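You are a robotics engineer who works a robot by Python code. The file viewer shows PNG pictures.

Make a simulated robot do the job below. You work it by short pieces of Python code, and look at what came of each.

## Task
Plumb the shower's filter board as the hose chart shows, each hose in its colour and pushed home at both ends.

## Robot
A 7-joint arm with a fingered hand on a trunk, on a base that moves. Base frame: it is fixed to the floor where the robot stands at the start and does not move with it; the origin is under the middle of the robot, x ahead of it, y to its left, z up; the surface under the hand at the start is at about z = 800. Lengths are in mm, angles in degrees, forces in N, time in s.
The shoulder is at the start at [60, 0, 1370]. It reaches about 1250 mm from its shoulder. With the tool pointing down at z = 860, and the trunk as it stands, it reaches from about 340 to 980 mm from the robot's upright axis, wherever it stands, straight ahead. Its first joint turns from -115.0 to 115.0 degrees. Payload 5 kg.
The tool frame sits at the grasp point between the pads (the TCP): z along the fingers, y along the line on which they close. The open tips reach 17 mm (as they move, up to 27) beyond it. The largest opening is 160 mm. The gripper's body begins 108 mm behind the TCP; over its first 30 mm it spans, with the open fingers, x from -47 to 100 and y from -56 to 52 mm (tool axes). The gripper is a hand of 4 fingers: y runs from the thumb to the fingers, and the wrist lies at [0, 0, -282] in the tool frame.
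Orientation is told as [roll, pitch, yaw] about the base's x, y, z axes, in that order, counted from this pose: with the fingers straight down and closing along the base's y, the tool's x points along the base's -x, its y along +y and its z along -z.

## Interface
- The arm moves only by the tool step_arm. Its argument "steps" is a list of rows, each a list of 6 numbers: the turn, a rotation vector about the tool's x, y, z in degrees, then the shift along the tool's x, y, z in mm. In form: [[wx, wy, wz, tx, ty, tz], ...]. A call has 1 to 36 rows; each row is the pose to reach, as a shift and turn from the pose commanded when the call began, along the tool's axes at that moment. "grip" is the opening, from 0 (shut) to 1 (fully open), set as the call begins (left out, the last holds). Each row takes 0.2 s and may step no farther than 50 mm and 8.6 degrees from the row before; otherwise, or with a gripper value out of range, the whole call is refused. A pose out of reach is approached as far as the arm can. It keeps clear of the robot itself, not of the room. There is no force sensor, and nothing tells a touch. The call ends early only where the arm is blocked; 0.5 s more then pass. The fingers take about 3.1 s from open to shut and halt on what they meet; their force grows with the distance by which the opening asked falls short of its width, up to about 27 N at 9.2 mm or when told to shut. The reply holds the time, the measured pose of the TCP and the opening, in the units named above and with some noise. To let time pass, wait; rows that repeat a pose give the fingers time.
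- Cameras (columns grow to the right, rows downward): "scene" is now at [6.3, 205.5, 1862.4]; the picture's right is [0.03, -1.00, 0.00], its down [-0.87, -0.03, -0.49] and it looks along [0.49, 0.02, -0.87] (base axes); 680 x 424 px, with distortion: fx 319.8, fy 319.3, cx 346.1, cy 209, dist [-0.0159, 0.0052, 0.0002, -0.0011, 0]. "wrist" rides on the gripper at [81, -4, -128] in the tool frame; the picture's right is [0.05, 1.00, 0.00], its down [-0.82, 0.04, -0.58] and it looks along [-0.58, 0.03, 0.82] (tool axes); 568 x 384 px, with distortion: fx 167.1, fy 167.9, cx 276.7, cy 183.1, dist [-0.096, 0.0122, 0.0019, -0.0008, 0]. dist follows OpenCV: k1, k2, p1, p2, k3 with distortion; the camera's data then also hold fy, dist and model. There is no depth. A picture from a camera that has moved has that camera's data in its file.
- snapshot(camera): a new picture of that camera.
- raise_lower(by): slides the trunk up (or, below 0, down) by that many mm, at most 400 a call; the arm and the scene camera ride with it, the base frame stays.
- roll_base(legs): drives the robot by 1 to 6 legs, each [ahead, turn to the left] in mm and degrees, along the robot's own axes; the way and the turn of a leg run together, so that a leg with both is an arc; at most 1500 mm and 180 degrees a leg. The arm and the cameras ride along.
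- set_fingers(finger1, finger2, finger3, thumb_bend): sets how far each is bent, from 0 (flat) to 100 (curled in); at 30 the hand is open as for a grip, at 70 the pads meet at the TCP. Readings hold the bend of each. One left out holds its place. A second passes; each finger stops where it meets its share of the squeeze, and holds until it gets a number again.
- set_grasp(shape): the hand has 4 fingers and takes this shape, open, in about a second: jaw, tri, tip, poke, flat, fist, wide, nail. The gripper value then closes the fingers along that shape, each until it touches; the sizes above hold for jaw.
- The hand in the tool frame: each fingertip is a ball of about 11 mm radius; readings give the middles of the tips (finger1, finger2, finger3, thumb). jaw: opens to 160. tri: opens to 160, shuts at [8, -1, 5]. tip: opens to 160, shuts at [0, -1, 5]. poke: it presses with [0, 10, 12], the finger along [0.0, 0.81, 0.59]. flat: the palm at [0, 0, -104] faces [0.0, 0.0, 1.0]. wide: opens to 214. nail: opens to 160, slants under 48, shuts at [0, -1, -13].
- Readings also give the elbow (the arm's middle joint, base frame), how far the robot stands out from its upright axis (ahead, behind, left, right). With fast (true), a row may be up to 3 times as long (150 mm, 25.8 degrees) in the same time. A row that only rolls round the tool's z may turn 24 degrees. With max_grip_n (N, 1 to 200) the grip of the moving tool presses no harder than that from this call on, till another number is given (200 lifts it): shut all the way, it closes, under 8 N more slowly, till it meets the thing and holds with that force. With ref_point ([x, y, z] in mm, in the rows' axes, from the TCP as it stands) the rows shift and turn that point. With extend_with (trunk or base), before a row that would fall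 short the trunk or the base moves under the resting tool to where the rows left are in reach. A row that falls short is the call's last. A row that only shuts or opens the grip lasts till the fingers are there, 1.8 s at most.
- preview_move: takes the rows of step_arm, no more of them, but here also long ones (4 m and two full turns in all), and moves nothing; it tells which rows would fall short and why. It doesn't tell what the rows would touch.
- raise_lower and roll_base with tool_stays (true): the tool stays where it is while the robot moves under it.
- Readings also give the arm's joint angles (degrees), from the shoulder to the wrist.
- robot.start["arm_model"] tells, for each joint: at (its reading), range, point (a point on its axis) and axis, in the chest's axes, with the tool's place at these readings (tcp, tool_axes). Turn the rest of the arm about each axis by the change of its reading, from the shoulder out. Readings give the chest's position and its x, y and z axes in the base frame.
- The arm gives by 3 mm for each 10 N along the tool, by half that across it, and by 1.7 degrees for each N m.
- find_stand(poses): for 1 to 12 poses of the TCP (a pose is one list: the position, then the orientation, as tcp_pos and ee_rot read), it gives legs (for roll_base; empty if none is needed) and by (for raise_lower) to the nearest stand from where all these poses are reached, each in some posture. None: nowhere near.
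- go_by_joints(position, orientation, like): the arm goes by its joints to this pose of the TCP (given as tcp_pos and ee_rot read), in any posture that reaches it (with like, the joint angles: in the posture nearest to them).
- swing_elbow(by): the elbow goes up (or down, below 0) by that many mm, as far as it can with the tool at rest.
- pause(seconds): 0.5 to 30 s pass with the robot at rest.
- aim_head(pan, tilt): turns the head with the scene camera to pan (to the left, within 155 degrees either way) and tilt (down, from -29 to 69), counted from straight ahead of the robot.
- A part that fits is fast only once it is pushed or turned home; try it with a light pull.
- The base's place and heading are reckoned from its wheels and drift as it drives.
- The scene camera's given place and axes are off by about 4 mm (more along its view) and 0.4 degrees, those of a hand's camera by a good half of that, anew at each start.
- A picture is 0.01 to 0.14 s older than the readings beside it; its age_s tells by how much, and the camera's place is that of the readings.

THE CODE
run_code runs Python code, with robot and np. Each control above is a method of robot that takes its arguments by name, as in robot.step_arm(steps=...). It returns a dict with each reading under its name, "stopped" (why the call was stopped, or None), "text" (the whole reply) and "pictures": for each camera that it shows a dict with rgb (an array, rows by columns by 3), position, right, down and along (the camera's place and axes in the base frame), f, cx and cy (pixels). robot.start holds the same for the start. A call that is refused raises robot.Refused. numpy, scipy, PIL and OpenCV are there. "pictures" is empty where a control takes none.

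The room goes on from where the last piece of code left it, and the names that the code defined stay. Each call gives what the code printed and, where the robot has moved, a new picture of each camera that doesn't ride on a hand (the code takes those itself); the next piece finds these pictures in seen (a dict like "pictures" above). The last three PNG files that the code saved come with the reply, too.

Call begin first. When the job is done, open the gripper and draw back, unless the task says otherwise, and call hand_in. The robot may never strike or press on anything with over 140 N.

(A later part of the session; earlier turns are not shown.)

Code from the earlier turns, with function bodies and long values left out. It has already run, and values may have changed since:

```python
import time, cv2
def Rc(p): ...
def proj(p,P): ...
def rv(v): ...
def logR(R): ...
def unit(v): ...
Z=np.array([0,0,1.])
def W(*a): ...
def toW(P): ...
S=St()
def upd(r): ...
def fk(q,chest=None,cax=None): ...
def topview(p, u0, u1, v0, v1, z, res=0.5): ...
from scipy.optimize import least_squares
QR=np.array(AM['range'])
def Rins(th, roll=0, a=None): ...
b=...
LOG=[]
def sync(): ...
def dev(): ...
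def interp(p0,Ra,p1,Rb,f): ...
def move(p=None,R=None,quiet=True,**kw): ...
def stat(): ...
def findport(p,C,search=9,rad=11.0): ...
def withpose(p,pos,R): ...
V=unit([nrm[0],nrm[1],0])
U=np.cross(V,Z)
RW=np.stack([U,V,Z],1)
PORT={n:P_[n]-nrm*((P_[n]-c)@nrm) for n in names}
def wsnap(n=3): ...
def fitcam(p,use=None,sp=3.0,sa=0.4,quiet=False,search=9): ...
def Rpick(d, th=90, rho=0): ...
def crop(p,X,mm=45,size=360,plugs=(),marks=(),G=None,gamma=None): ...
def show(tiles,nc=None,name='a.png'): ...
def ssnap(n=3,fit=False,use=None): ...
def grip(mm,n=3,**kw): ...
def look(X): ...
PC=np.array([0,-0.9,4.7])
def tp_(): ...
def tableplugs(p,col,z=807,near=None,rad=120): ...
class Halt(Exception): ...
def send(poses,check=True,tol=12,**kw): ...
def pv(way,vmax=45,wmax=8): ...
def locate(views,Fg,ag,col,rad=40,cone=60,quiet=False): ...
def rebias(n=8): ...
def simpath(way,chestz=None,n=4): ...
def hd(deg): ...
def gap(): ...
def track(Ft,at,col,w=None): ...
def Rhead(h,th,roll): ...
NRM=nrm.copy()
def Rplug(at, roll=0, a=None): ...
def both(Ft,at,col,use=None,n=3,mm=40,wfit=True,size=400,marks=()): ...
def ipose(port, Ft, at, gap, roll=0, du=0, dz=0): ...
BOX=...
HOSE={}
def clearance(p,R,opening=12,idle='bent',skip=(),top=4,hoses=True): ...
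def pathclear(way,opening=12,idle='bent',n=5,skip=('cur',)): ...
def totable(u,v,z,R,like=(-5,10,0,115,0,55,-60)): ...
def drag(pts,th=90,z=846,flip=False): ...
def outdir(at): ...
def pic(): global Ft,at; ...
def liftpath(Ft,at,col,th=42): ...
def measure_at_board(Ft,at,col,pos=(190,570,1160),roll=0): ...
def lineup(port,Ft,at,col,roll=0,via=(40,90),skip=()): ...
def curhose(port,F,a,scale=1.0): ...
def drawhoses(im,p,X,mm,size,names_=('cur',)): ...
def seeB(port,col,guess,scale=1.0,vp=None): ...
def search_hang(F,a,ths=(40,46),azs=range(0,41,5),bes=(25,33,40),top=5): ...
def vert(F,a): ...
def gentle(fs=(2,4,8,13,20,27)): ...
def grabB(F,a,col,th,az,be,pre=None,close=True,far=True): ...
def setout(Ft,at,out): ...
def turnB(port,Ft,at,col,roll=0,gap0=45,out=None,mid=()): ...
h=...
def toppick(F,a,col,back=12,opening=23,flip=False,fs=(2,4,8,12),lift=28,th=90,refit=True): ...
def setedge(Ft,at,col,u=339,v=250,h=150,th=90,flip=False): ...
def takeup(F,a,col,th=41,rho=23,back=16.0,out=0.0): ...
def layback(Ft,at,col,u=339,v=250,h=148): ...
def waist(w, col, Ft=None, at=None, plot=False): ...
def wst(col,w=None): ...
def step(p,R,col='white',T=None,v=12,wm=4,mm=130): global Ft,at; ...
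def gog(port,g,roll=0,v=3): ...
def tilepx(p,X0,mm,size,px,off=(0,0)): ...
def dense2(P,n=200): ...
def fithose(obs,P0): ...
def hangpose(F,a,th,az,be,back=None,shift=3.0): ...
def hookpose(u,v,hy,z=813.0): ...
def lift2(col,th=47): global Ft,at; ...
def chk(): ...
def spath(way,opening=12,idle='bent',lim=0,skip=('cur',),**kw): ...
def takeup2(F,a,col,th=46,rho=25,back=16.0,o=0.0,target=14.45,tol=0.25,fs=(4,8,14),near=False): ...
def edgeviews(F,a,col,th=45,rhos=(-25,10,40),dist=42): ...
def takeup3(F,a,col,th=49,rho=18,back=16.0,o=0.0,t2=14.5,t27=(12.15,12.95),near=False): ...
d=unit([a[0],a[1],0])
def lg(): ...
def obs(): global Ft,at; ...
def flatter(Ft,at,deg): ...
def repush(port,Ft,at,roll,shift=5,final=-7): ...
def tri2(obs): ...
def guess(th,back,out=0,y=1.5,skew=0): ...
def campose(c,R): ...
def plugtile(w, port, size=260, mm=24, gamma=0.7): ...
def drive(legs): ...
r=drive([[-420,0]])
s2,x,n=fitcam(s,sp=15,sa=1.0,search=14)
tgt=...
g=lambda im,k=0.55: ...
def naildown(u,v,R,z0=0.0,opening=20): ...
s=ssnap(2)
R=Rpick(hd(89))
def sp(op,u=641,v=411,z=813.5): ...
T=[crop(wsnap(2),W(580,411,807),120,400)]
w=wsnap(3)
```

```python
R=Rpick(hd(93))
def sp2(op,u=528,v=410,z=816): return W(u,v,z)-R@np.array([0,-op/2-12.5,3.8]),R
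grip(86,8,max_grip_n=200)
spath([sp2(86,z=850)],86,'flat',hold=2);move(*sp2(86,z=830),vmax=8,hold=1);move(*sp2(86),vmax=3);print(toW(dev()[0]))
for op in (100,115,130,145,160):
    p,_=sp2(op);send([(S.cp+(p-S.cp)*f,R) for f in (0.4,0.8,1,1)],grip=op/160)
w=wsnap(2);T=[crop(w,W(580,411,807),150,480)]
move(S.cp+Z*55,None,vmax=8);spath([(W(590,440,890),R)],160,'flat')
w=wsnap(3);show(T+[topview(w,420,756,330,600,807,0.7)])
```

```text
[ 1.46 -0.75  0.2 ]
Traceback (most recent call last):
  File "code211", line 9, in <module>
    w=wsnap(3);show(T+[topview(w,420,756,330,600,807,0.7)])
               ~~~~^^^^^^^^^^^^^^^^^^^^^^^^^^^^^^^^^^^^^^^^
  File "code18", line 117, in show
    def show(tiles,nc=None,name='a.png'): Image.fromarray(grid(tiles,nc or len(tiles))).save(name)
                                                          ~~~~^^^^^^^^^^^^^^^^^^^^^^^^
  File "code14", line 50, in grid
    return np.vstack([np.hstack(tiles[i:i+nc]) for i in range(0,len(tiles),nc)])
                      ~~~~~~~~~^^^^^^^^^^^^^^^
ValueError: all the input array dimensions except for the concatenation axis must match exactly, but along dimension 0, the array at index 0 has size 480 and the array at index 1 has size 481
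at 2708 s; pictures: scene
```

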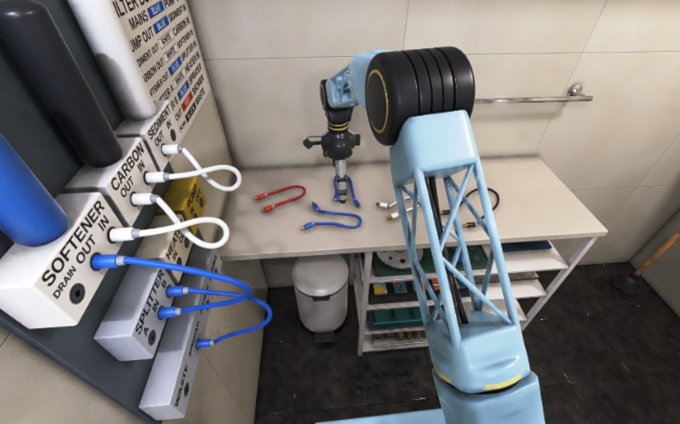

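```python
print(QR.T)
def ikb(p,R,q0,bu,bv,h,cz,wq=0.02):
    ch=W(bu,bv,cz);hx=hd(h);cax=np.stack([hx,np.cross(Z,hx),Z],1)
    def f(q):
        a,b,_,_=fk(q,ch,cax);return np.r_[a-p,5*logR(b.T@R),wq*(q-q0)*np.array([1,1,3,1,1,1,1])]
    s=least_squares(f,np.clip(q0,QR[:,0]+1,QR[:,1]-1),bounds=(QR[:,0],QR[:,1]))
    a,b,pts,_=fk(s.x,ch,cax);return s.x,np.linalg.norm(s.fun[:6]),toW(pts[3]),toW(pts[5])
def simb(way,q0,*base):
    q=np.array(q0,float);p0,Ra=way[0]
    for p,R in way:
        for f in (0.33,0.66,1): q,e,el,wr=ikb(*interp(p0,Ra,p,R,f),q,*base)
        print(toW(p).round(),q.round(),round(e,1),'elb',el.round(),'wr',wr.round());p0,Ra=p,R
Fg,ag=guess(48,17)
pg,Rg,_,_=hangpose(W(130,712,925),-Z,50,0,32)
orb=[ipose('HEA_IN',Fg,ag,0,8),(pg,Rg),(W(190,670,940),Rplug(ag,0)),(W(170,600,930),Rplug(ag,-45)),(W(100,545,950),Rplug(ag,-90)),(W(20,560,990),Rplug(ag,-135)),(W(-10,640,1035),Rplug(ag,-165)),ipose('SPL_A',Fg,ag,0,-175)]
for base in [(0,0,80,990),(0,0,80,700),(0,-80,80,700)]:
    print(base);simb(orb,[30,20,0,115,80,90,50],*base)
```

```text
[[-112.  -18. -147.    2. -164. -115. -172.]
 [ 112.  155.  147.  147.  164.  115.  172.]]
(0, 0, 80, 990)
[ 153.  735. 1051.] [ 26.  28.   0. 112.  91.  81.  34.] 0.0 elb [ 171.  282. 1409.] wr [ 360.  546. 1080.]
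[134. 713. 942.] [ 20.  32.  -2. 104.  62.  72.  98.] 0.0 elb [ 161.  316. 1393.] wr [ 349.  617. 1095.]
[190. 670. 940.] [ 32.  40.  -0. 117.  90.  90.  23.] 0.0 elb [ 249.  319. 1346.] wr [399. 481. 939.]
[170. 600. 930.] [ 39.  55.   9. 126.  97. 115.  31.] 0.0 elb [ 335.  348. 1239.] wr [318. 412. 781.]
[100. 545. 950.] [ 54.  80.  39. 142.  99. 115.  29.] 0.0 elb [ 446.  302. 1043.] wr [100. 357. 740.]
[ 20. 560. 990.] [ 41. 118.  75. 145. 106. 115.  19.] 0.0 elb [325. 365. 748.] wr [-128.  372.  841.]
[ -10.  640. 1035.] [ 15. 131. 114. 135. 114. 115.  21.] 0.0 elb [138. 430. 679.] wr [-212.  452.  980.]
[   5.  735. 1050.] [ 11. 125. 124. 123. 127. 115.  34.] 0.0 elb [130. 464. 721.] wr [-204.  546. 1031.]
(0, 0, 80, 700)
[ 153.  735. 1051.] [26. 12.  0. 96. 86. 82. 67.] 0.0 elb [  97.  179. 1179.] wr [ 360.  546. 1080.]
[134. 713. 942.] [ 21.  18.  -0.  86.  56.  89. 125.] 0.0 elb [ 111.  226. 1162.] wr [ 349.  617. 1095.]
[190. 670. 940.] [ 32.  15.  -0. 110.  90.  91.  55.] 0.0 elb [ 127.  187. 1170.] wr [399. 481. 939.]
[170. 600. 930.] [ 32.  19.   1. 131. 115. 112.  66.] 0.0 elb [ 144.  209. 1159.] wr [318. 412. 781.]
[100. 545. 950.] [ 62.  32.  61. 147. 144. 115.  65.] 35.5 elb [ 269.  184. 1111.] wr [117. 399. 730.]
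[ 20. 560. 990.] [ 25. 101. 121. 145. 137. 115.  -4.] 0.0 elb [264. 484. 623.] wr [-128.  372.  841.]
[ -10.  640. 1035.] [ -4. 105. 144. 124. 125. 115.  -1.] 0.0 elb [ 38. 550. 604.] wr [-212.  452.  980.]
[   5.  735. 1050.] [ -3. 101. 147. 109. 133. 114.  14.] 0.0 elb [ 44. 555. 640.] wr [-204.  546. 1031.]
(0, -80, 80, 700)
[ 153.  735. 1051.] [22. 20.  0. 85. 87. 78. 71.] 0.0 elb [ 121.  157. 1155.] wr [ 360.  546. 1080.]
[134. 713. 942.] [ 17.  26.  -1.  73.  57.  88. 131.] 0.0 elb [ 131.  210. 1128.] wr [ 349.  617. 1095.]
[190. 670. 940.] [ 28.  21.  -0. 101.  92.  87.  58.] 0.0 elb [ 146.  155. 1149.] wr [399. 481. 939.]
[170. 600. 930.] [ 27.  24.   1. 123. 121. 107.  67.] 0.0 elb [ 152.  172. 1140.] wr [318. 412. 781.]
[100. 545. 950.] [ 42.  24.  43. 143. 158. 115.  78.] 0.1 elb [ 175.  143. 1144.] wr [100. 357. 740.]
[ 20. 560. 990.] [ 32.  92. 112. 136. 147. 115.  15.] 0.0 elb [313. 378. 701.] wr [-128.  372.  841.]
[ -10.  640. 1035.] [  3. 101. 137. 115. 136. 115.  13.] 0.0 elb [ 97. 468. 637.] wr [-212.  452.  980.]
[   5.  735. 1050.] [  2.  96. 140.  99. 144. 112.  28.] 0.0 elb [ 86. 474. 678.] wr [-204.  546. 1031.]
at 2708 s; pictures: none, as the robot has not moved
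```

```python
Fg,ag=guess(45,17)
pg,Rg,_,_=hangpose(W(130,712,925),-Z,46,0,32)
orb=[(pg,Rg),(W(190,660,945),Rplug(ag,0)),(W(175,570,960),Rplug(ag,-30)),(W(160,535,985),Rplug(ag,-80)),(W(125,540,1040),Rplug(ag,-90)),(W(60,570,1045),Rplug(ag,-100)),(W(10,600,1045),Rplug(ag,-135)),(W(-15,650,1045),Rplug(ag,-170)),ipose('SPL_A',Fg,ag,0,-180)]
for base in [(0,-100,85,660),(0,-200,87,660),(0,-200,87,800)]:
    print(base);simb(orb,[20,25,0,85,-120,-88,-55],*base)
```

```text
(0, -100, 85, 660)
[133. 713. 942.] [  22.   27.   -1.   65. -126.  -89.  -43.] 0.0 elb [ 125.  198. 1084.] wr [ 336.  609. 1108.]
[190. 660. 945.] [  32.   19.   -0.   99.  -86.  -83. -118.] 0.0 elb [ 128.  121. 1118.] wr [389. 461. 944.]
[175. 570. 960.] [  35.   14.    0.  118.  -68.  -97. -110.] 0.0 elb [ 110.   84. 1134.] wr [348. 371. 860.]
[160. 535. 985.] [  24.   10.    3.  136.  -26. -105.  -84.] 0.0 elb [  65.   71. 1145.] wr [195. 336. 788.]
[ 125.  540. 1040.] [ 16.   2.   4. 136. -12. -95. -79.] 0.0 elb [  25.   19. 1157.] wr [125. 341. 840.]
[  60.  570. 1045.] [  3.   3.   5. 134.   5. -92. -81.] 0.0 elb [  11.   27. 1157.] wr [ 25. 371. 848.]
[  10.  600. 1045.] [-15.   4.   7. 125.  43. -85. -74.] 0.0 elb [ -13.   32. 1156.] wr [-131.  401.  903.]
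[ -15.  650. 1045.] [-21.   6.   8. 107.  74. -74. -70.] 0.0 elb [ -28.   51. 1152.] wr [-211.  451. 1010.]
[   5.  735. 1050.] [-18.  13.   8.  93.  81. -67. -72.] 0.0 elb [ -34.  110. 1136.] wr [-194.  536. 1050.]
(0, -200, 87, 660)
[133. 713. 942.] [  21.   43.   -1.   39. -126.  -93.  -32.] 0.0 elb [152. 199. 998.] wr [ 336.  609. 1108.]
[190. 660. 945.] [  30.   28.    1.   85.  -85.  -79. -113.] 0.0 elb [ 152.   88. 1081.] wr [389. 461. 944.]
[175. 570. 960.] [  32.   22.    1.  106.  -65.  -91. -108.] 0.0 elb [ 132.   45. 1107.] wr [348. 371. 860.]
[160. 535. 985.] [ 23.  18.   4. 124. -23. -99. -86.] 0.0 elb [  84.   36. 1122.] wr [195. 336. 788.]
[ 125.  540. 1040.] [ 16.  12.   5. 124. -10. -92. -81.] 0.0 elb [  46.   -2. 1140.] wr [125. 341. 840.]
[  60.  570. 1045.] [  5.  13.   6. 122.   5. -89. -83.] 0.0 elb [  20.   10. 1138.] wr [ 25. 371. 848.]
[  10.  600. 1045.] [-10.  14.   8. 112.  41. -82. -75.] 0.0 elb [ -21.   16. 1135.] wr [-131.  401.  903.]
[ -15.  650. 1045.] [-15.  16.  10.  94.  72. -71. -73.] 0.0 elb [ -42.   36. 1127.] wr [-211.  451. 1010.]
[   5.  735. 1050.] [-13.  24.  10.  77.  80. -65. -77.] 0.0 elb [ -45.  100. 1097.] wr [-194.  536. 1050.]
(0, -200, 87, 800)
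[133. 713. 942.] [  21.   41.   -1.   60. -125.  -82.  -48.] 0.0 elb [ 147.  188. 1150.] wr [ 336.  609. 1108.]
[190. 660. 945.] [  30.   35.    1.   92.  -83.  -80. -128.] 0.0 elb [ 179.  127. 1186.] wr [389. 461. 944.]
[175. 570. 960.] [  33.   32.    2.  110.  -66.  -97. -122.] 0.0 elb [ 179.  106. 1199.] wr [348. 371. 860.]
[160. 535. 985.] [  24.   32.    6.  126.  -27. -114.  -95.] 0.0 elb [ 139.  131. 1199.] wr [195. 336. 788.]
[ 125.  540. 1040.] [  18.   25.    8.  128.  -13. -109.  -87.] 0.0 elb [  89.   98. 1232.] wr [125. 341. 840.]
[  60.  570. 1045.] [   8.   26.   10.  126.    3. -106.  -84.] 0.0 elb [  44.  112. 1231.] wr [ 25. 371. 848.]
[  10.  600. 1045.] [ -6.  24.  13. 118.  38. -96. -67.] 0.0 elb [ -20.  102. 1238.] wr [-131.  401.  903.]
[ -15.  650. 1045.] [-11.  23.  15. 104.  66. -79. -58.] 0.0 elb [ -41.   89. 1243.] wr [-211.  451. 1010.]
[   5.  735. 1050.] [ -9.  29.  15.  89.  71. -70. -61.] 0.0 elb [ -35.  135. 1217.] wr [-194.  536. 1050.]
at 2708 s; pictures: none, as the robot has not moved
```

```python
grip(40,1,max_grip_n=200)
spath([(W(450,380,980),Rpick(hd(80)))],40,'flat')
totable(95,-50,1020,Rpick(hd(35)),like=(45,-3,0,125,0,55,0));stat()
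x,y,h=S.r['robot x, y, heading'];b=toW([x,y,0])[:2];tgt=np.array([-8,0.]);d=tgt-b;hh=np.degrees(np.arctan2(d[1],d[0]))
r=drive([[0,hh-(h+20.858)]])
if r.get('stopped'): raise Halt('stopped')
r=drive([[float(np.linalg.norm(d)),0]])
if r.get('stopped'): raise Halt('stopped')
r=drive([[0,78-(S.r['robot x, y, heading'][2]+20.858)]])
look(W(150,755,1050));s=ssnap(4);s2,x,n=fitcam(s,sp=15,sa=1.0,search=14);stat()
```

```text
Traceback (most recent call last):
  File "code214", line 3, in <module>
    totable(95,-50,1020,Rpick(hd(35)),like=(45,-3,0,125,0,55,0));stat()
    ~~~~~~~^^^^^^^^^^^^^^^^^^^^^^^^^^^^^^^^^^^^^^^^^^^^^^^^^^^^^
  File "code87", line 15, in totable
    goj(W(u,v,z),R,q);LOG.clear()
    ~~~^^^^^^^^^^^^^^
  File "code12", line 43, in goj
    r=upd(robot.go_by_joints(position=list(map(float,p)),orientation=list(map(float,R2rpy(R))),like=list(map(float,like))))
          ~~~~~~~~~~~~~~~~~~^^^^^^^^^^^^^^^^^^^^^^^^^^^^^^^^^^^^^^^^^^^^^^^^^^^^^^^^^^^^^^^^^^^^^^^^^^^^^^^^^^^^^^^^^^^^^^
Refused: it found no way there; nothing moved
at 2713 s; pictures: scene
```

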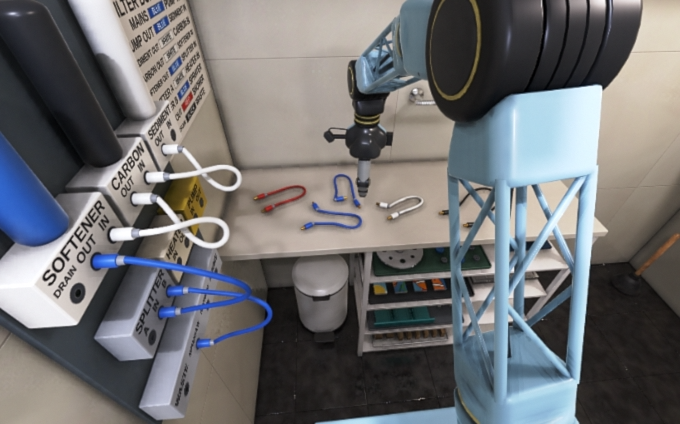

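```python
spath([(W(280,120,1020),Rpick(hd(60))),(W(150,-75,1020),Rpick(hd(40)))],40,'flat');stat()
x,y,h=S.r['robot x, y, heading'];b=toW([x,y,0])[:2];tgt=np.array([-8,0.]);d=tgt-b;hh=np.degrees(np.arctan2(d[1],d[0]))
r=drive([[0,hh-(h+20.858)]])
if r.get('stopped'): raise Halt('stopped')
r=drive([[float(np.linalg.norm(d)),0]])
if r.get('stopped'): raise Halt('stopped')
r=drive([[0,78-(S.r['robot x, y, heading'][2]+20.858)]])
look(W(150,755,1050));s=ssnap(4);s2,x,n=fitcam(s,sp=15,sa=1.0,search=14);stat()
```

```text
t 2718.2 cmdW [ 150.  -75. 1020.] dev [ 1.06 -1.   -1.7 ] [ 0.21 -0.09  0.16] q [ 20.   5. -29. 116.   3.  60.  -0.] elbW [-124.  249. 1494.] chest 1000.2 open 40.5
base [-251.5  292.3] -50.9 []
base [-13.3  -2.9] -50.8 []
base [-11.9   1. ] 79.4 []
fitcam 6 rms 0.058 [ 3.35 -2.79 -0.35 -0.28  0.71  0.43]
t 2730.8 cmdW [ 426.31  323.06 1019.1 ] dev [ 0.27 -0.43  0.  ] [ 0.09  0.05 -0.  ] q [ 20.   5. -29. 116.   3.  60.  -0.] elbW [  58.  116. 1494.] chest 999.1 open 40.5
at 2731 s; pictures: scene
```

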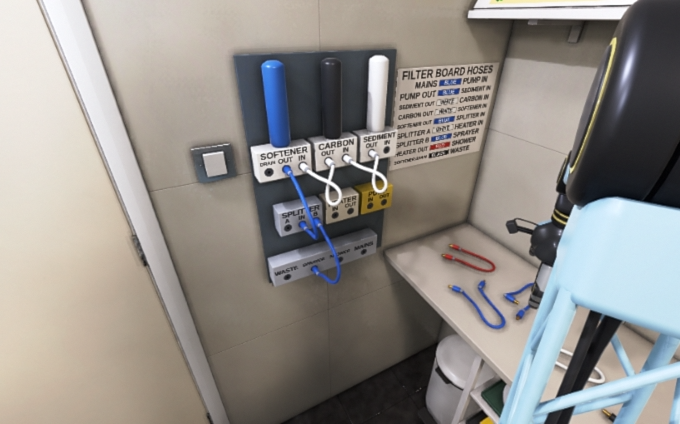

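```python
EMPTY=['SOF_DRAIN','SED_IN','SPL_A','HEA_IN','HEA_OUT','PUMP_IN','PUMP_OUT','WASTE','SHOWER','MAINS']
def planar(x,P): return rv(Z*x[2])@P+np.r_[x[:2],0]
def recal(views,x0=(0,0,0),search=8,apply=True,use=None):
    x=np.array(x0,float)
    for it in range(2):
        obs=[]
        for k,p in enumerate(views):
            for n in (use or EMPTY):
                f=findport(p,planar(x,PORT[n]),search=search if it==0 else 5,rad=11.4)
                if f and f['rms']<0.5 and f['ell']<0.8 and abs(f['rad']-11.4)<1.2: obs.append((k,n,f['uv']))
        def res(y):
            r=[]
            cams=[withpose(p,p['position']+Rc(p)@y[3+6*k:6+6*k],Rc(p)@rv(y[6+6*k:9+6*k])) for k,p in enumerate(views)]
            for k,n,uv in obs: r.append((proj(cams[k],planar(y[:3],PORT[n]))-uv)/0.1)
            for k,p in enumerate(views):
                sp,sa=(0.7,0.13) if p['f']<200 else (1.5,0.2)
                r+=[y[3+6*k:6+6*k]/sp,y[6+6*k:9+6*k]/sa]
            return np.concatenate(r)
        s=least_squares(res,np.r_[x,np.zeros(6*len(views))],loss='soft_l1');x=s.x[:3]
    print('recal',x.round(2),'n',[sum(1 for o in obs if o[0]==k) for k in range(len(views))],'rms',(0.1*np.sqrt(np.mean(s.fun[:2*len(obs)]**2))).round(2),'sd',np.sqrt(np.diag(np.linalg.inv(s.jac.T@s.jac)))[:3].round(2))
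    print(s.x[3:].reshape(-1,6).round(2))
    if apply: applyT(x)
    return x
OFF=np.zeros(3)
def applyT(x):
    global U,V,NRM,RW,OFF
    Rz=rv(Z*x[2]);t=np.r_[x[:2],0]
    for n in PORT: PORT[n]=Rz@PORT[n]+t
    for n in HOSE: HOSE[n]=(HOSE[n][0]@Rz.T+t,HOSE[n][1])
    U,V,NRM,RW=Rz@U,Rz@V,Rz@NRM,Rz@RW
    d=toW(t);OFF=OFF+d
    for n,(lo,hi) in BOX.items(): BOX[n]=(tuple(np.array(lo)+d),tuple(np.array(hi)+d))
    print('OFF',OFF)
print(toW(NRM))
x0=recal([s],search=14,apply=False)
grip(160,1,max_grip_n=200)
way=[(W(400,450,1060),Rins(60,45)),(W(330,610,1100),Rins(35,0)),(W(250,600,980),Rins(30,0)),(W(200,520,1050),Rins(0,0)),(W(-10,500,1050),Rins(0,0))]
print(pathclear(way,160,'flat'));simpath(way)
```

```text
[0. 1. 0.]
recal [4.46 4.66 1.14] n [9] rms 0.07 sd [2.46 2.26 0.24]
[[ 0.   -0.64 -0.36 -0.06  0.   -0.  ]]
('th/white2', 63)
[ 400.  450. 1060.] [ 33.  23. -29. 103.  51.  95.  15.] 0.0 elb [ 173.  211. 1444.] wr [ 572.  309. 1233.]
[ 330.  610. 1100.] [ 25.  29. -27. 114.  95. 102.  40.] 0.0 elb [ 174.  271. 1419.] wr [ 492.  379. 1100.]
[250. 600. 980.] [ 20.  35. -26. 129. 102. 101.  21.] 0.0 elb [ 176.  322. 1388.] wr [391. 356. 980.]
[ 200.  520. 1050.] [ 27.  11. -17. 147. 116.  81.  21.] 65.5 elb [  94.  163. 1480.] wr [ 279.  270. 1070.]
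[ -10.  500. 1050.] [ 10. -18.  18. 147. 164.  20.  19.] 162.6 elb [ -52.  -44. 1487.] wr [  -7.  336. 1226.]
at 2733 s; pictures: scene
```

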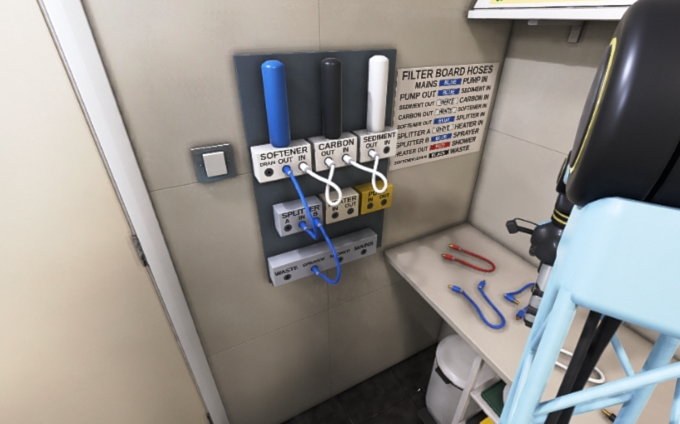

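```python
applyT(x0);sync();LOG.clear()
way=[(W(400,450,1060),Rins(60,45)),(W(340,640,1130),Rins(35,0)),(W(270,640,1030),Rins(40,0)),(W(250,650,940),Rins(40,5)),(W(240,560,1060),Rins(30,20))]
print(pathclear(way,160,'flat'));vs=[]
for i,(p,R) in enumerate(way):
    spath([(p,R)],160,'flat',wmax=5,vmax=20,hold=4)
    if i: vs.append(wsnap(5));print(toW(dev()[0]),S.q.round())
s=ssnap(4)
x=recal(vs+[s]);rebias(4)
show([cv2.resize(v['rgb'],(568,384)) for v in vs],2)
```

```text
OFF [2.62 5.89 0.  ]
('th/white2', 45)
[ 1.68 -0.29 -0.4 ] [ 25.  28. -24. 109.  96.  99.  45.]
[ 2.12 -1.53 -0.3 ] [ 22.  34. -21. 116.  95. 101.  32.]
[ 1.72 -1.74 -1.2 ] [ 21.  41. -20. 118.  96.  98.  20.]
[-0.34 -1.37 -0.4 ] [ 18.  16. -28. 133.  92.  86.  16.]
recal [-0.68  1.99  0.02] n [7, 7, 5, 6, 9] rms 0.07 sd [0.91 1.03 0.1 ]
[[ 0.38 -0.2   0.06 -0.11  0.05 -0.06]
 [ 0.61  0.14 -0.25  0.1  -0.19  0.02]
 [ 0.18 -0.31  0.1  -0.21 -0.11 -0.02]
 [-0.51  0.54 -0.27  0.06 -0.15  0.11]
 [-1.1  -0.42  0.24 -0.02 -0.06 -0.01]]
OFF [1.31 7.54 0.  ]
rebias [ 1.74 -1.14 -0.4 ]
at 2748 s; pictures: scene, a.png
```

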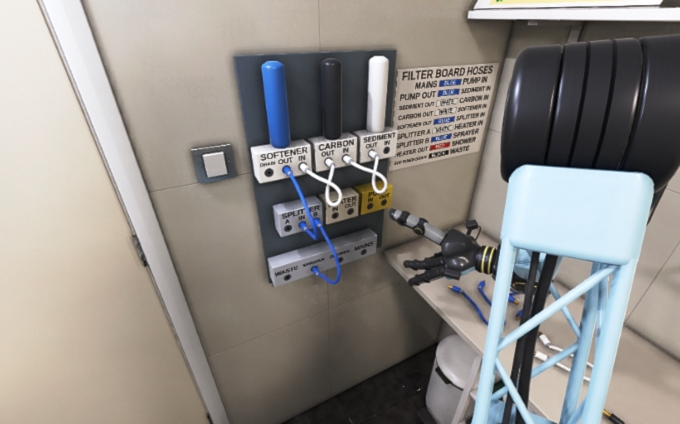

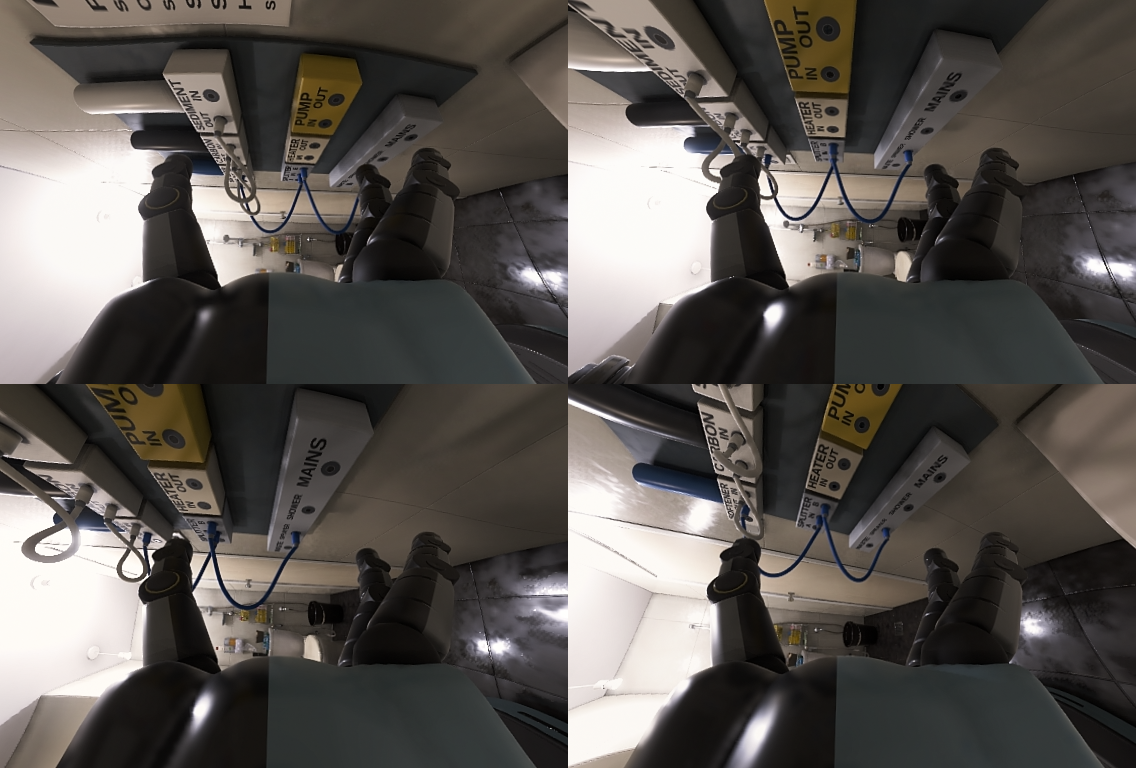

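```python
spath([(W(400,450,1060),Rins(60,45)),(W(500,260,880),Rpick(hd(115)))],160,'flat',wmax=6);stat()
w=wsnap();L=tableplugs(w,'white')
for F,a,sc in L: print(toW(F),np.degrees(np.arctan2(a@V,a@U)),sc)
look(W(480,250,807))
show([topview(w,400,700,60,420,807,0.5)])
```

```text
t 2753.1 cmdW [500. 260. 880.] dev [-2.63 -0.63 -0.3 ] [-0.18  0.14  0.  ] q [ 20.  22. -44. 119.  21.  46. -22.] elbW [ 138.  228. 1452.] chest 1000.5 open 159.5
[485.35 279.62 807.  ] 115.70285736651428 0.8182521008403362
[548.04 305.1  807.  ] 63.702857366514266 0.8792605042016807
at 2755 s; pictures: scene, a.png
```

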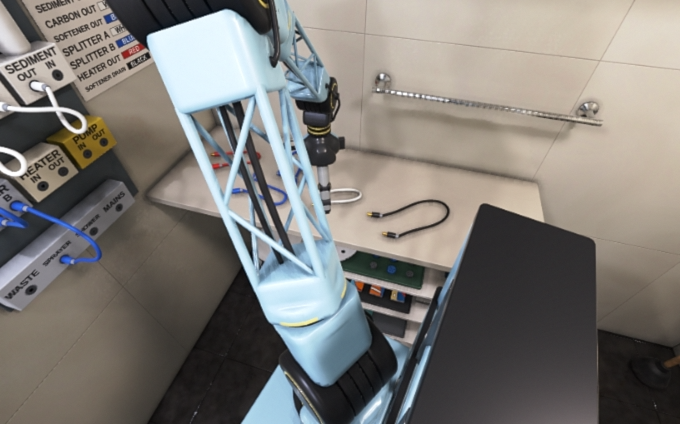

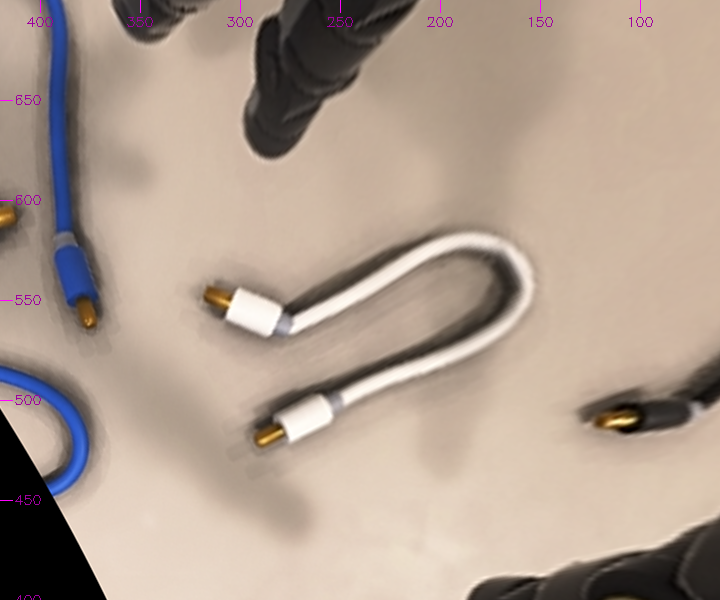

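```python
rebias(1)
F,a=L[0][:2]
Ft,at,t=toppick(F,a,'white',lift=22)
drag([(455,280,138),(405,275,153),(352,272,152)],z=840)
def setedge2(Ft,at,col,u,v,h):
    R=Rpick(hd(h));move(W(u,v,834),R,vmax=8,wmax=3);move(W(u,v,821),None,vmax=4)
    F=S.cp+S.cR@Ft
    grip(70,6,max_grip_n=200);move(S.cp+Z*45,None,vmax=10);grip(90,2)
    F[2]=804;a=unit(hd(h)-0.05*Z)
    vs=edgeviews(F,a,col,rhos=(-25,8,36));S.vs=vs
    try: F,a=locate(vs,F,a,col,cone=100,rad=25)
    finally: show([crop(p,F-8*a,70,300,[(F,a)],gamma=0.8) for p in vs]+[topview(vs[1],300,570,v-150,v+120,805,0.9)[:300,:300]])
    stat();return F,a
F,a=setedge2(Ft,at,'white',342,272,152)
```

```text
rebias [-2.63 -0.63 -0.3 ]
plug F [482.36 279.78 808.48] a [-0.455, 0.889, 0.053] [(66, 0.14)] sd [0.08 0.57 1.5  0.41 1.7 ]
dev [ 1.8  -0.21  1.3 ]
open [9.5, 10.7, 10.3]
t 2771.6 F [11.4 -0.1 10.9] th 93.1 skew 0.2 tip [276.5 143.2] rear [274.1 182.9] gap 10.8
plug F [333.47 277.61 793.58] a [-0.847, 0.475, -0.24] [(65, 0.27), (60, 0.38), (58, 0.38)] sd [0.1  0.12 0.24 0.4  0.93]
t 2795.2 cmdW [348.21 267.16 850.18] dev [ 2.65 -0.56  1.42] [-0.16 -0.   -0.01] q [  26.   42.  -60.  133.   66.   94. -134.] elbW [ 244.  314. 1355.] chest 999.4 open 90.4
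at 2795 s; pictures: scene, a.png
```

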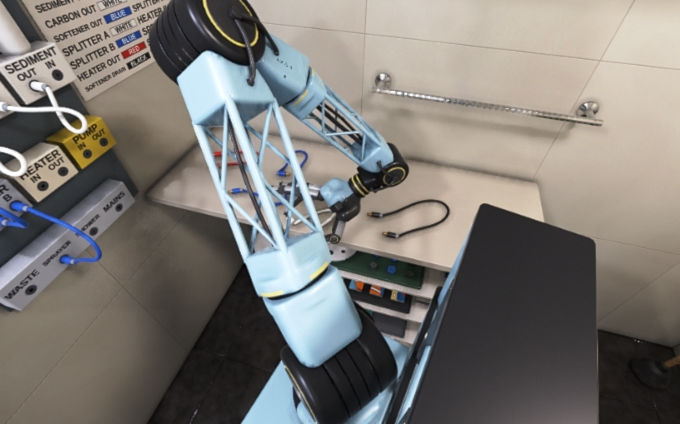

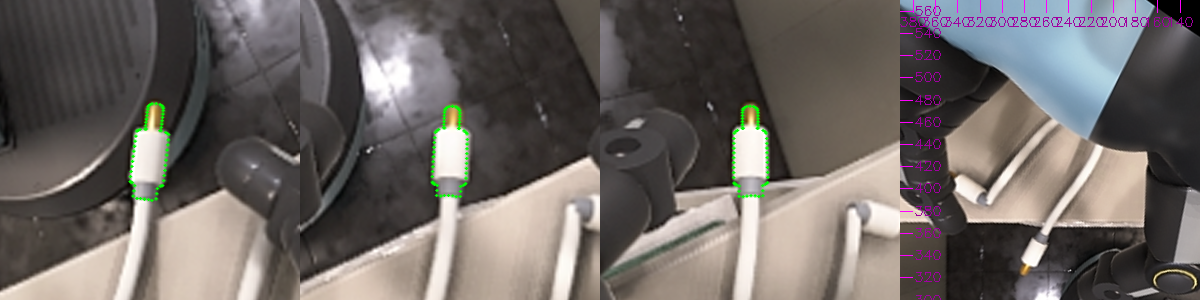

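```python
rebias(1)
F0,a0=F.copy(),a.copy()
Ft,at=takeup3(F,a,'white',th=50,rho=21,back=16.5,t2=14.4);stat()
```

```text
rebias [ 2.65 -0.56  1.42]
[('f2/counter', 2), ('f3/counter', 8), ('th/counter', 18)]
o 0.0 dev 0.2 open 12.9 gap 15.8 waist 14.4 | [14.2, 13.5, 13.4, 13.1, 12.7] 11.1 10.4
t 2811.4 F [ 9.   0.5 15.2] th 45.5 skew -1.2 tip [276.4 143.5] rear [275.6 189.1] gap 10.4
t 2811.4 cmdW [348.99 268.35 801.84] dev [-0.34  2.34  0.76] [ 0.14  0.11 -0.1 ] q [  10.   43.  -69.  138.   70.   77. -124.] elbW [ 172.  372. 1350.] chest 998.8 open 11.1
at 2811 s; pictures: scene, b.png
```

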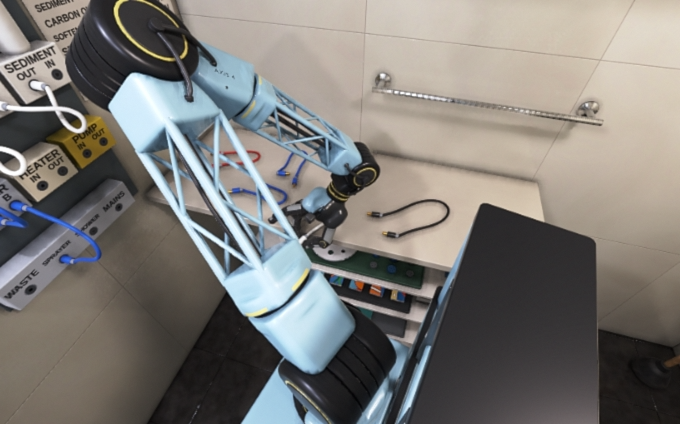

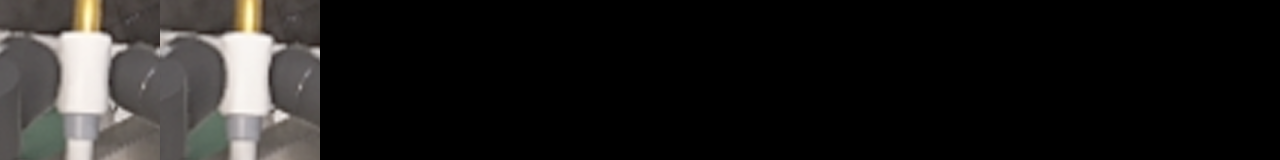

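```python
grip(0,3,max_grip_n=8)
Ft,at=takeup3(F0,a0,'white',th=50,rho=21,back=18.5,t2=14.35,o=0.4,t27=(12.1,12.6),near=True);stat();print((Ft-PC)@at)
```

```text
[('f2/counter', 1), ('f3/counter', 9), ('th/counter', 16)]
o 0.4 dev 0.3 open 9.8 gap 14.6 waist 13.8 | 
o -0.4 dev -1.5 open 13.2 gap 15.4 waist 14.8 | 
o 0.3 dev 0.2 open 12.1 gap 16.1 waist 14.5 | [14.3, 13.7, 13.4, 12.9, 13.1] 10.7 10.3
o 0.6 dev -0.1 open 15.3 gap 15.2 waist 14.5 | [14.1, 13.1, 12.6, 12.2, 11.9] 12.4 12.0
o 0.4 dev 0.1 open 11.5 gap 15.1 waist 14.6 | [14.3, 13.6, 13.3, 12.8, 12.8] 11.6 10.6
o 0.6 dev -0.2 open 10.2 gap 14.5 waist 14.3 | [13.9, 13.5, 12.8, 12.8, 12.4] 9.6 11.2
t 2876.7 F [11.6 -0.1 16.1] th 44.6 skew -2.8 tip [275.6 140.7] rear [276.2 186.2] gap 11.2
t 2876.7 cmdW [350.45 267.27 802.89] dev [-0.08  0.11 -0.09] [0.14 0.11 0.  ] q [  11.   43.  -69.  137.   70.   77. -124.] elbW [ 171.  370. 1351.] chest 998.8 open 9.6
16.227781798232797
at 2877 s; pictures: scene, b.png
```

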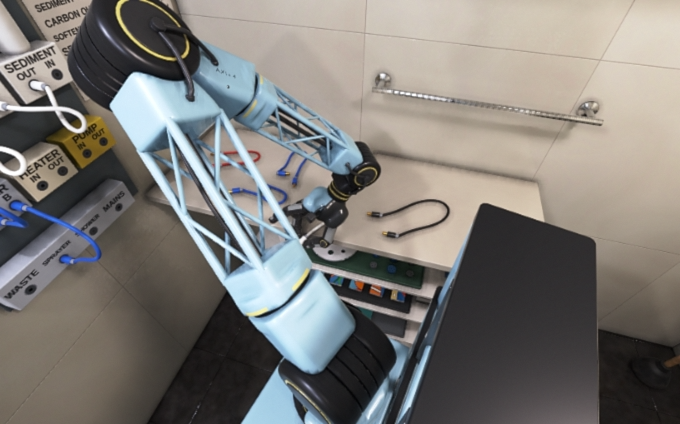

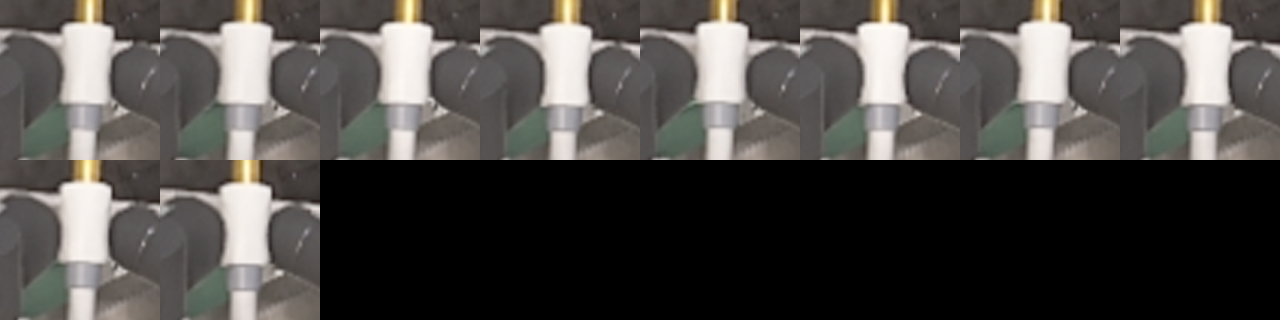

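```python
def chk():
    if S.open<8 or gap()<7: raise Halt('grip lost/weak %s %.1f'%(S.open,gap()))
def liftest(col,way,n=3):
    global Ft,at
    print(pathclear(way));T=[]
    for p,R in way:
        spath([(p,R)],vmax=9,wmax=3,hold=0);lg();chk()
    print()
    try:
        for i in range(n+1):
            if i==2: spath([(S.cp+W(-20,30,20),None),(S.cp,None)],vmax=9,hold=4)
            else: grip(0,3 if i==0 else 12,max_grip_n=27)
            x,w=wst(col);Ft,at,t=track(Ft,at,col,w);print('    ',S.open,'waist',x);T.append(crop(w,S.cp+S.cR@PC,30,200,gamma=0.6));chk()
    finally:
        look(S.cp-Z*40);s=ssnap(2);show(T+[crop(s,S.cp-S.cR@at*45-Z*45,150,200)]);stat()
way=[(S.cp+Z*28+U*8,S.cR),(W(430,265,855),Rhead(125,49,100)),(W(520,275,888),Rhead(85,49,65)),(W(585,280,920),Rhead(50,49,30)),(W(600,280,938),Rhead(45,49,10)),(W(600,280,1010),Rhead(45,49,8))]
simpath(way)
liftest('white',way)
```

```text
[358. 267. 831.] [  10.   38.  -70.  136.   66.   76. -119.] 0.0 elb [ 159.  343. 1381.] wr [ 431.  136. 1069.]
[430. 265. 855.] [ 20.  46. -69. 127.  70.  92. -92.] 0.0 elb [ 233.  350. 1335.] wr [ 506.   92. 1064.]
[520. 275. 888.] [ 26.  52. -69. 114.  76. 103. -34.] 0.0 elb [ 282.  350. 1296.] wr [ 593.   83. 1081.]
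[585. 280. 920.] [ 37.  54. -62. 112.  95. 115.   8.] 0.0 elb [ 340.  306. 1274.] wr [ 607.   20. 1026.]
[600. 280. 938.] [ 50.  50. -44. 111.  96. 115.  21.] 0.0 elb [ 370.  222. 1298.] wr [617.   1. 975.]
[ 600.  280. 1010.] [ 50.  43. -45. 110.  94. 115.  28.] 0.0 elb [ 335.  204. 1344.] wr [ 618.    0. 1040.]
('f2/counter', 4)
9.6 11.2 ; 9.6 11.2 ; 10.1 11.2 ; Traceback (most recent call last):
  File "code222", line 7, in liftest
    spath([(p,R)],vmax=9,wmax=3,hold=0);lg();chk()
    ~~~~~^^^^^^^^^^^^^^^^^^^^^^^^^^^^^^
  File "code150", line 10, in spath
    return path(way,**kw)
  File "code12", line 31, in path
    if not send(poses[:m],**kw): return False
           ~~~~^^^^^^^^^^^^^^^^
  File "code32", line 6, in send
    if 'every row is in reach' not in pv['text']: raise Halt(pv['text'].split('\n')[0][:300])
                                                  ^^^^^^^^^^^^^^^^^^^^^^^^^^^^^^^^^^^^^^^^^^^
Halt: would fall short: row 6, 7, 8, 9, 10, 11, 12, 13, 14, 15, 16, 17, 18, 19 (row 6: the arm would meet the robot's body; short by 4.0 mm and 3.0 degrees; another posture of the arm reaches the last pose; with extend_with the robot looks for a place from which the rows are in reach)
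at 2886 s; pictures: scene
```

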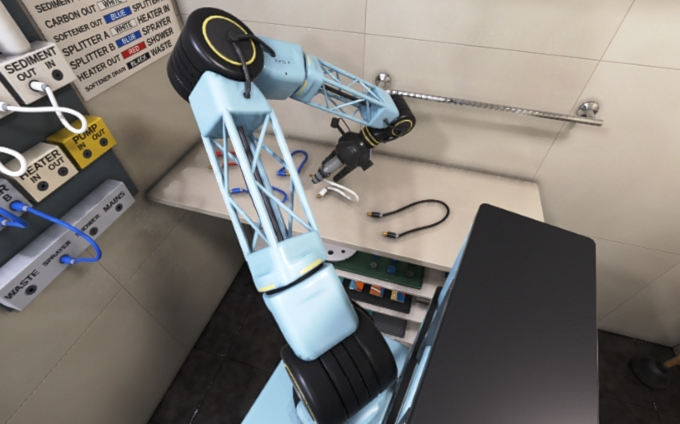

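```python
stat();upd(robot.swing_elbow(by=150));stat();lg()
way=[(W(585,300,920),Rhead(48,49,30)),(W(600,310,938),Rhead(42,49,10)),(W(600,310,1010),Rhead(42,49,8))]
simpath(way);print(pv(way))
```

```text
t 2885.8 cmdW [520. 275. 888.] dev [ 0.45  0.92 -0.9 ] [-0.32  0.23  0.03] q [ 27.  50. -67. 114.  75. 101. -33.] elbW [ 282.  339. 1308.] chest 998.3 open 10.1
t 2887.7 cmdW [520. 275. 888.] dev [ 0.17  0.5  -0.6 ] [-0.17  0.07 -0.13] q [ 27.  50. -67. 114.  74. 101. -33.] elbW [ 282.  339. 1308.] chest 998.2 open 10.1
10.1 11.2 ; [585. 300. 920.] [ 34.  55. -64. 114.  98. 114.  11.] 0.0 elb [ 327.  325. 1269.] wr [ 598.   39. 1026.]
[600. 310. 938.] [ 44.  51. -48. 113. 102. 115.  23.] 0.0 elb [ 354.  258. 1292.] wr [603.  31. 975.]
[ 600.  310. 1010.] [ 44.  43. -48. 113. 100. 114.  30.] 0.0 elb [ 320.  237. 1341.] wr [ 603.   30. 1040.]
would fall short: row 1, 2, 3 (row 1: the arm would meet the robot's body; short by 54.0 mm and 36.0 degrees; another posture of the arm reaches the last pose; with exten
at 2888 s; pictures: scene
```

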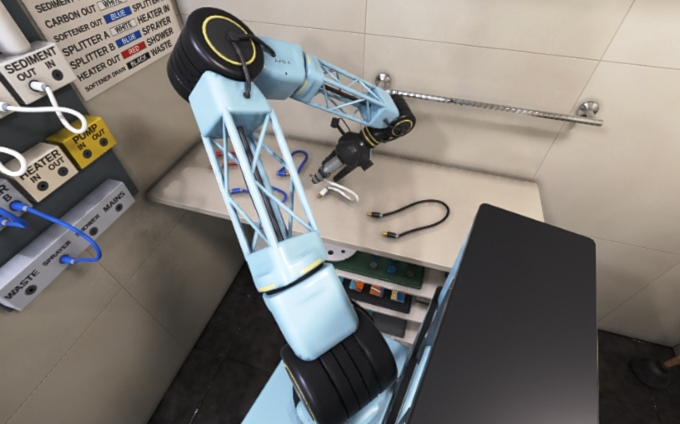

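```python
p0=S.p.copy()
r=upd(robot.roll_base(legs=[[0,-38]],tool_stays=True));print(r['text'].split('\n')[0][:200],toW(S.p-p0),S.r['robot x, y, heading']);sync();LOG.clear();stat();lg()
upd(robot.swing_elbow(by=100));stat()
way=[(W(585,290,920),Rhead(48,49,30)),(W(600,295,938),Rhead(42,49,10)),(W(600,295,1010),Rhead(42,49,8))]
simpath(way);print(pv(way))
```

```text
clock: 2893.9 [ 1.97 -4.61 -0.6 ] [-10.1, 6.0, 20.1]
t 2893.9 cmdW [522.14 270.9  886.8 ] dev [0. 0. 0.] [0. 0. 0.] q [-12.  42. -61. 118.  72.  93. -32.] elbW [ 283.  289. 1354.] chest 998.5 open 10.1
10.1 11.2 ; t 2896.0 cmdW [522.14 270.9  886.8 ] dev [-0.16  0.15 -0.1 ] [-0.06  0.12  0.06] q [ 13.  28. -27. 118.  59.  73. -23.] elbW [ 286.  145. 1422.] chest 998.6 open 10.1
[585. 290. 920.] [ 19.  34. -27. 119.  82.  86.   8.] 0.0 elb [ 332.  132. 1391.] wr [ 598.   29. 1026.]
[600. 295. 938.] [ 21.  40. -26. 118.  92.  99.  18.] 0.0 elb [ 371.  133. 1358.] wr [603.  16. 975.]
[ 600.  295. 1010.] [ 21.  33. -26. 118.  91.  99.  26.] 0.0 elb [ 328.  119. 1397.] wr [ 603.   15. 1040.]
every row is in reach
at 2897 s; pictures: scene
```

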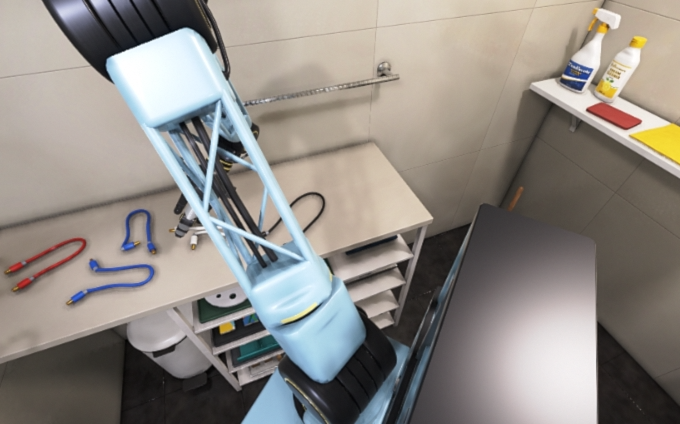

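```python
liftest('white',way)
```

```text
('f3/counter', 10)
10.1 11.2 ; 10.0 11.2 ; 10.0 11.2 ; 
t 2906.5 F [13.7 -0.3 12.5] th 55.4 skew -3.8 tip [275.3 139.1] rear [276.4 187.1] gap 11.2
     10.0 waist 12.1
t 2910.2 F [14.  -0.3 11.7] th 57.9 skew -3.9 tip [275.3 138.9] rear [276.4 187.2] gap 11.2
     10.0 waist 12.2
t 2914.2 F [14.1 -0.4 11.5] th 58.0 skew -3.5 tip [275.3 138.9] rear [276.1 187.3] gap 11.2
     10.0 waist 12.1
t 2917.8 F [14.2 -0.4 11.1] th 56.7 skew -2.9 tip [275.4 139. ] rear [275.7 187.5] gap 11.2
     10.0 waist 12.2
t 2920.3 cmdW [ 600.  295. 1010.] dev [ 0.36  0.4  -0.5 ] [ 0.06 -0.06 -0.07] q [ 25.  32. -21. 118.  89.  96.  26.] elbW [ 327.  100. 1399.] chest 998.1 open 10.0
at 2920 s; pictures: scene, a.png
```

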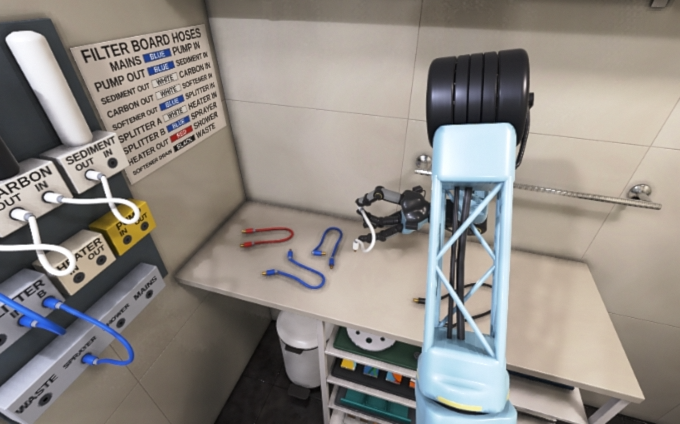

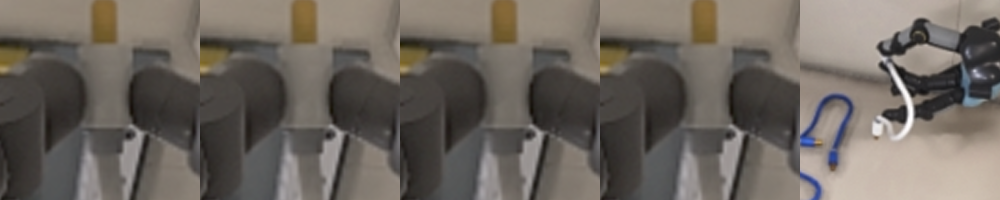

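```python
Ft=setout(Ft,at,0)
way=[(W(530,400,1050),Rhead(55,52,8)),(W(440,520,1080),Rhead(68,52,8))]
spath(way,vmax=10,wmax=2,hold=2);lg();chk();print(wst('white')[0])
look(W(200,700,1050));s0=ssnap(4);x0=recal([s0],search=14,apply=False);applyT(x0)
vs=[]
for p,R in [(W(350,610,1075),Rhead(75,52,8)),(W(265,640,1055),Rplug(at,8))]:
    spath([(p,R)],vmax=9,wmax=2,hold=4);lg();chk();vs.append(wsnap(5));print(toW(dev()[0]))
s=ssnap(4);recal(vs+[s],search=6);rebias(2)
Ft,at,T=both(Ft,at,'white',size=300,use=EMPTY);print(wst('white')[0])
for d in (0,3,5): print(d,clearance(*ipose('HEA_IN',*flatter(Ft,at,d),-2,8),skip=('cur',),top=5))
show(T+[crop(S.s,S.cp-V*20-Z*50,170,300)]);stat()
```

```text
10.0 11.2 ; 12.2
recal [ 0.62 -1.37 -0.39] n [9] rms 0.09 sd [2.34 2.04 0.23]
[[ 0.   -0.4  -0.3  -0.02 -0.02  0.02]]
OFF [2.36 6.46 0.  ]
10.0 11.2 ; [0.07 1.69 0.8 ]
10.0 11.2 ; [-0.58  0.31  1.3 ]
recal [ 0.23 -1.33  0.12] n [6, 5, 8] rms 0.07 sd [1.03 1.13 0.1 ]
[[-0.8  -0.16 -0.05  0.08 -0.08 -0.36]
 [-0.51 -0.03 -0.14  0.04 -0.2   0.01]
 [ 0.15  0.21 -1.14 -0.02 -0.05 -0.04]]
OFF [3.04 5.29 0.  ]
rebias [-0.25  1.    1.05]
t 2942.7 ports 8 5 xw [ 0.34  0.74 -0.07  0.01 -0.15  0.04] F [13.3 -0.  12.5] th 62.8 skew -4.1 back 15.3 out 0.9 open 10.0
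12.4
0 [('cam/row2', -20), ('th/row2', -1), ('f2/row2', 2), ('f1/row3', 13), ('f1/row2', 17)]
3 [('cam/row2', -11), ('th/row2', -1), ('f2/row2', 2), ('f1/row3', 13), ('f1/row2', 22)]
5 [('cam/row2', -6), ('th/row2', -1), ('f2/row2', 2), ('f1/row3', 13), ('f1/row2', 24)]
t 2942.7 cmdW [ 266.06  640.46 1056.05] dev [-0.32 -0.69  0.25] [-0.16  0.33 -0.24] q [ -5.  32.  -1. 106.  76.  93.  40.] elbW [ 247.  246. 1402.] chest 998.5 open 10.0
at 2948 s; pictures: scene, a.png
```

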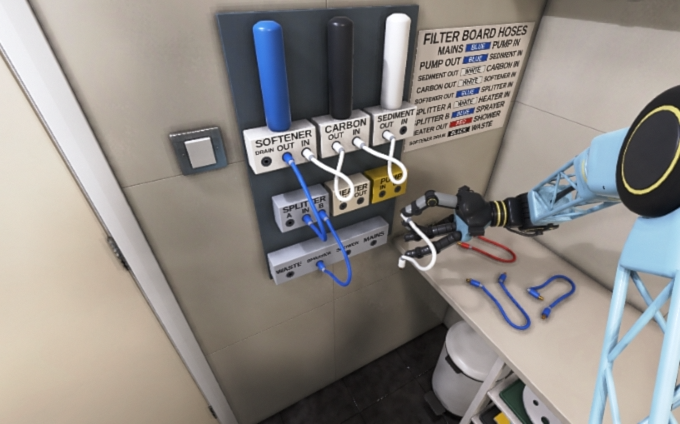

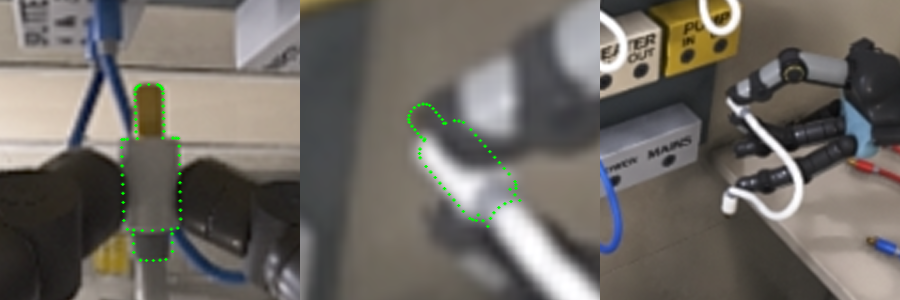

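```python
for roll in (-25,-18,25,30,35):
    for d in (0,4): print(roll,d,clearance(*ipose('HEA_IN',*flatter(Ft,at,d),-2,roll),skip=('cur',),top=6))
Ft1,at1,T=both(Ft,at,'white',size=300,use=EMPTY)
```

```text
-25 0 [('th/row2', -1), ('f2/row2', 2), ('f1/row3', 9), ('cam/row2', 22), ('palm/row2', 27), ('cam/board', 28)]
-25 4 [('th/row2', -1), ('f2/row2', 2), ('f1/row3', 10), ('cam/row2', 23), ('f1/board', 31), ('f2/blue2', 34)]
-18 0 [('th/row2', -1), ('f2/row2', 2), ('cam/row2', 4), ('f1/row3', 10), ('palm/row2', 27), ('cam/board', 28)]
-18 4 [('th/row2', -1), ('f2/row2', 2), ('cam/row2', 5), ('f1/row3', 10), ('f1/board', 31), ('palm/row2', 36)]
25 0 [('th/row2', -1), ('cam/row2', 0), ('f2/row2', 2), ('f1/row2', 7), ('palm/white2', 8), ('th/white2', 16)]
25 4 [('th/row2', -1), ('f2/row2', 2), ('cam/row2', 3), ('palm/white2', 5), ('f1/row2', 11), ('th/white2', 14)]
30 0 [('palm/white2', -2), ('th/row2', -1), ('f2/row2', 2), ('f1/row2', 4), ('th/white2', 11), ('cam/row2', 12)]
30 4 [('palm/white2', -3), ('th/row2', -1), ('f2/row2', 2), ('f1/row2', 9), ('th/white2', 10), ('cam/row2', 14)]
35 0 [('palm/white2', -10), ('th/row2', -1), ('f1/row2', 1), ('f2/row2', 2), ('th/white2', 9), ('wrist/white2', 21)]
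35 4 [('palm/white2', -14), ('th/row2', -1), ('f2/row2', 2), ('f1/row2', 5), ('th/white2', 8), ('wrist/white2', 14)]
t 2942.7 ports 8 5 xw [ 0.32  0.74 -0.06  0.01 -0.15  0.04] F [13.4 -0.  12.3] th 63.5 skew -4.2 back 15.3 out 0.8 open 10.0
at 2951 s; pictures: none, as the robot has not moved
```

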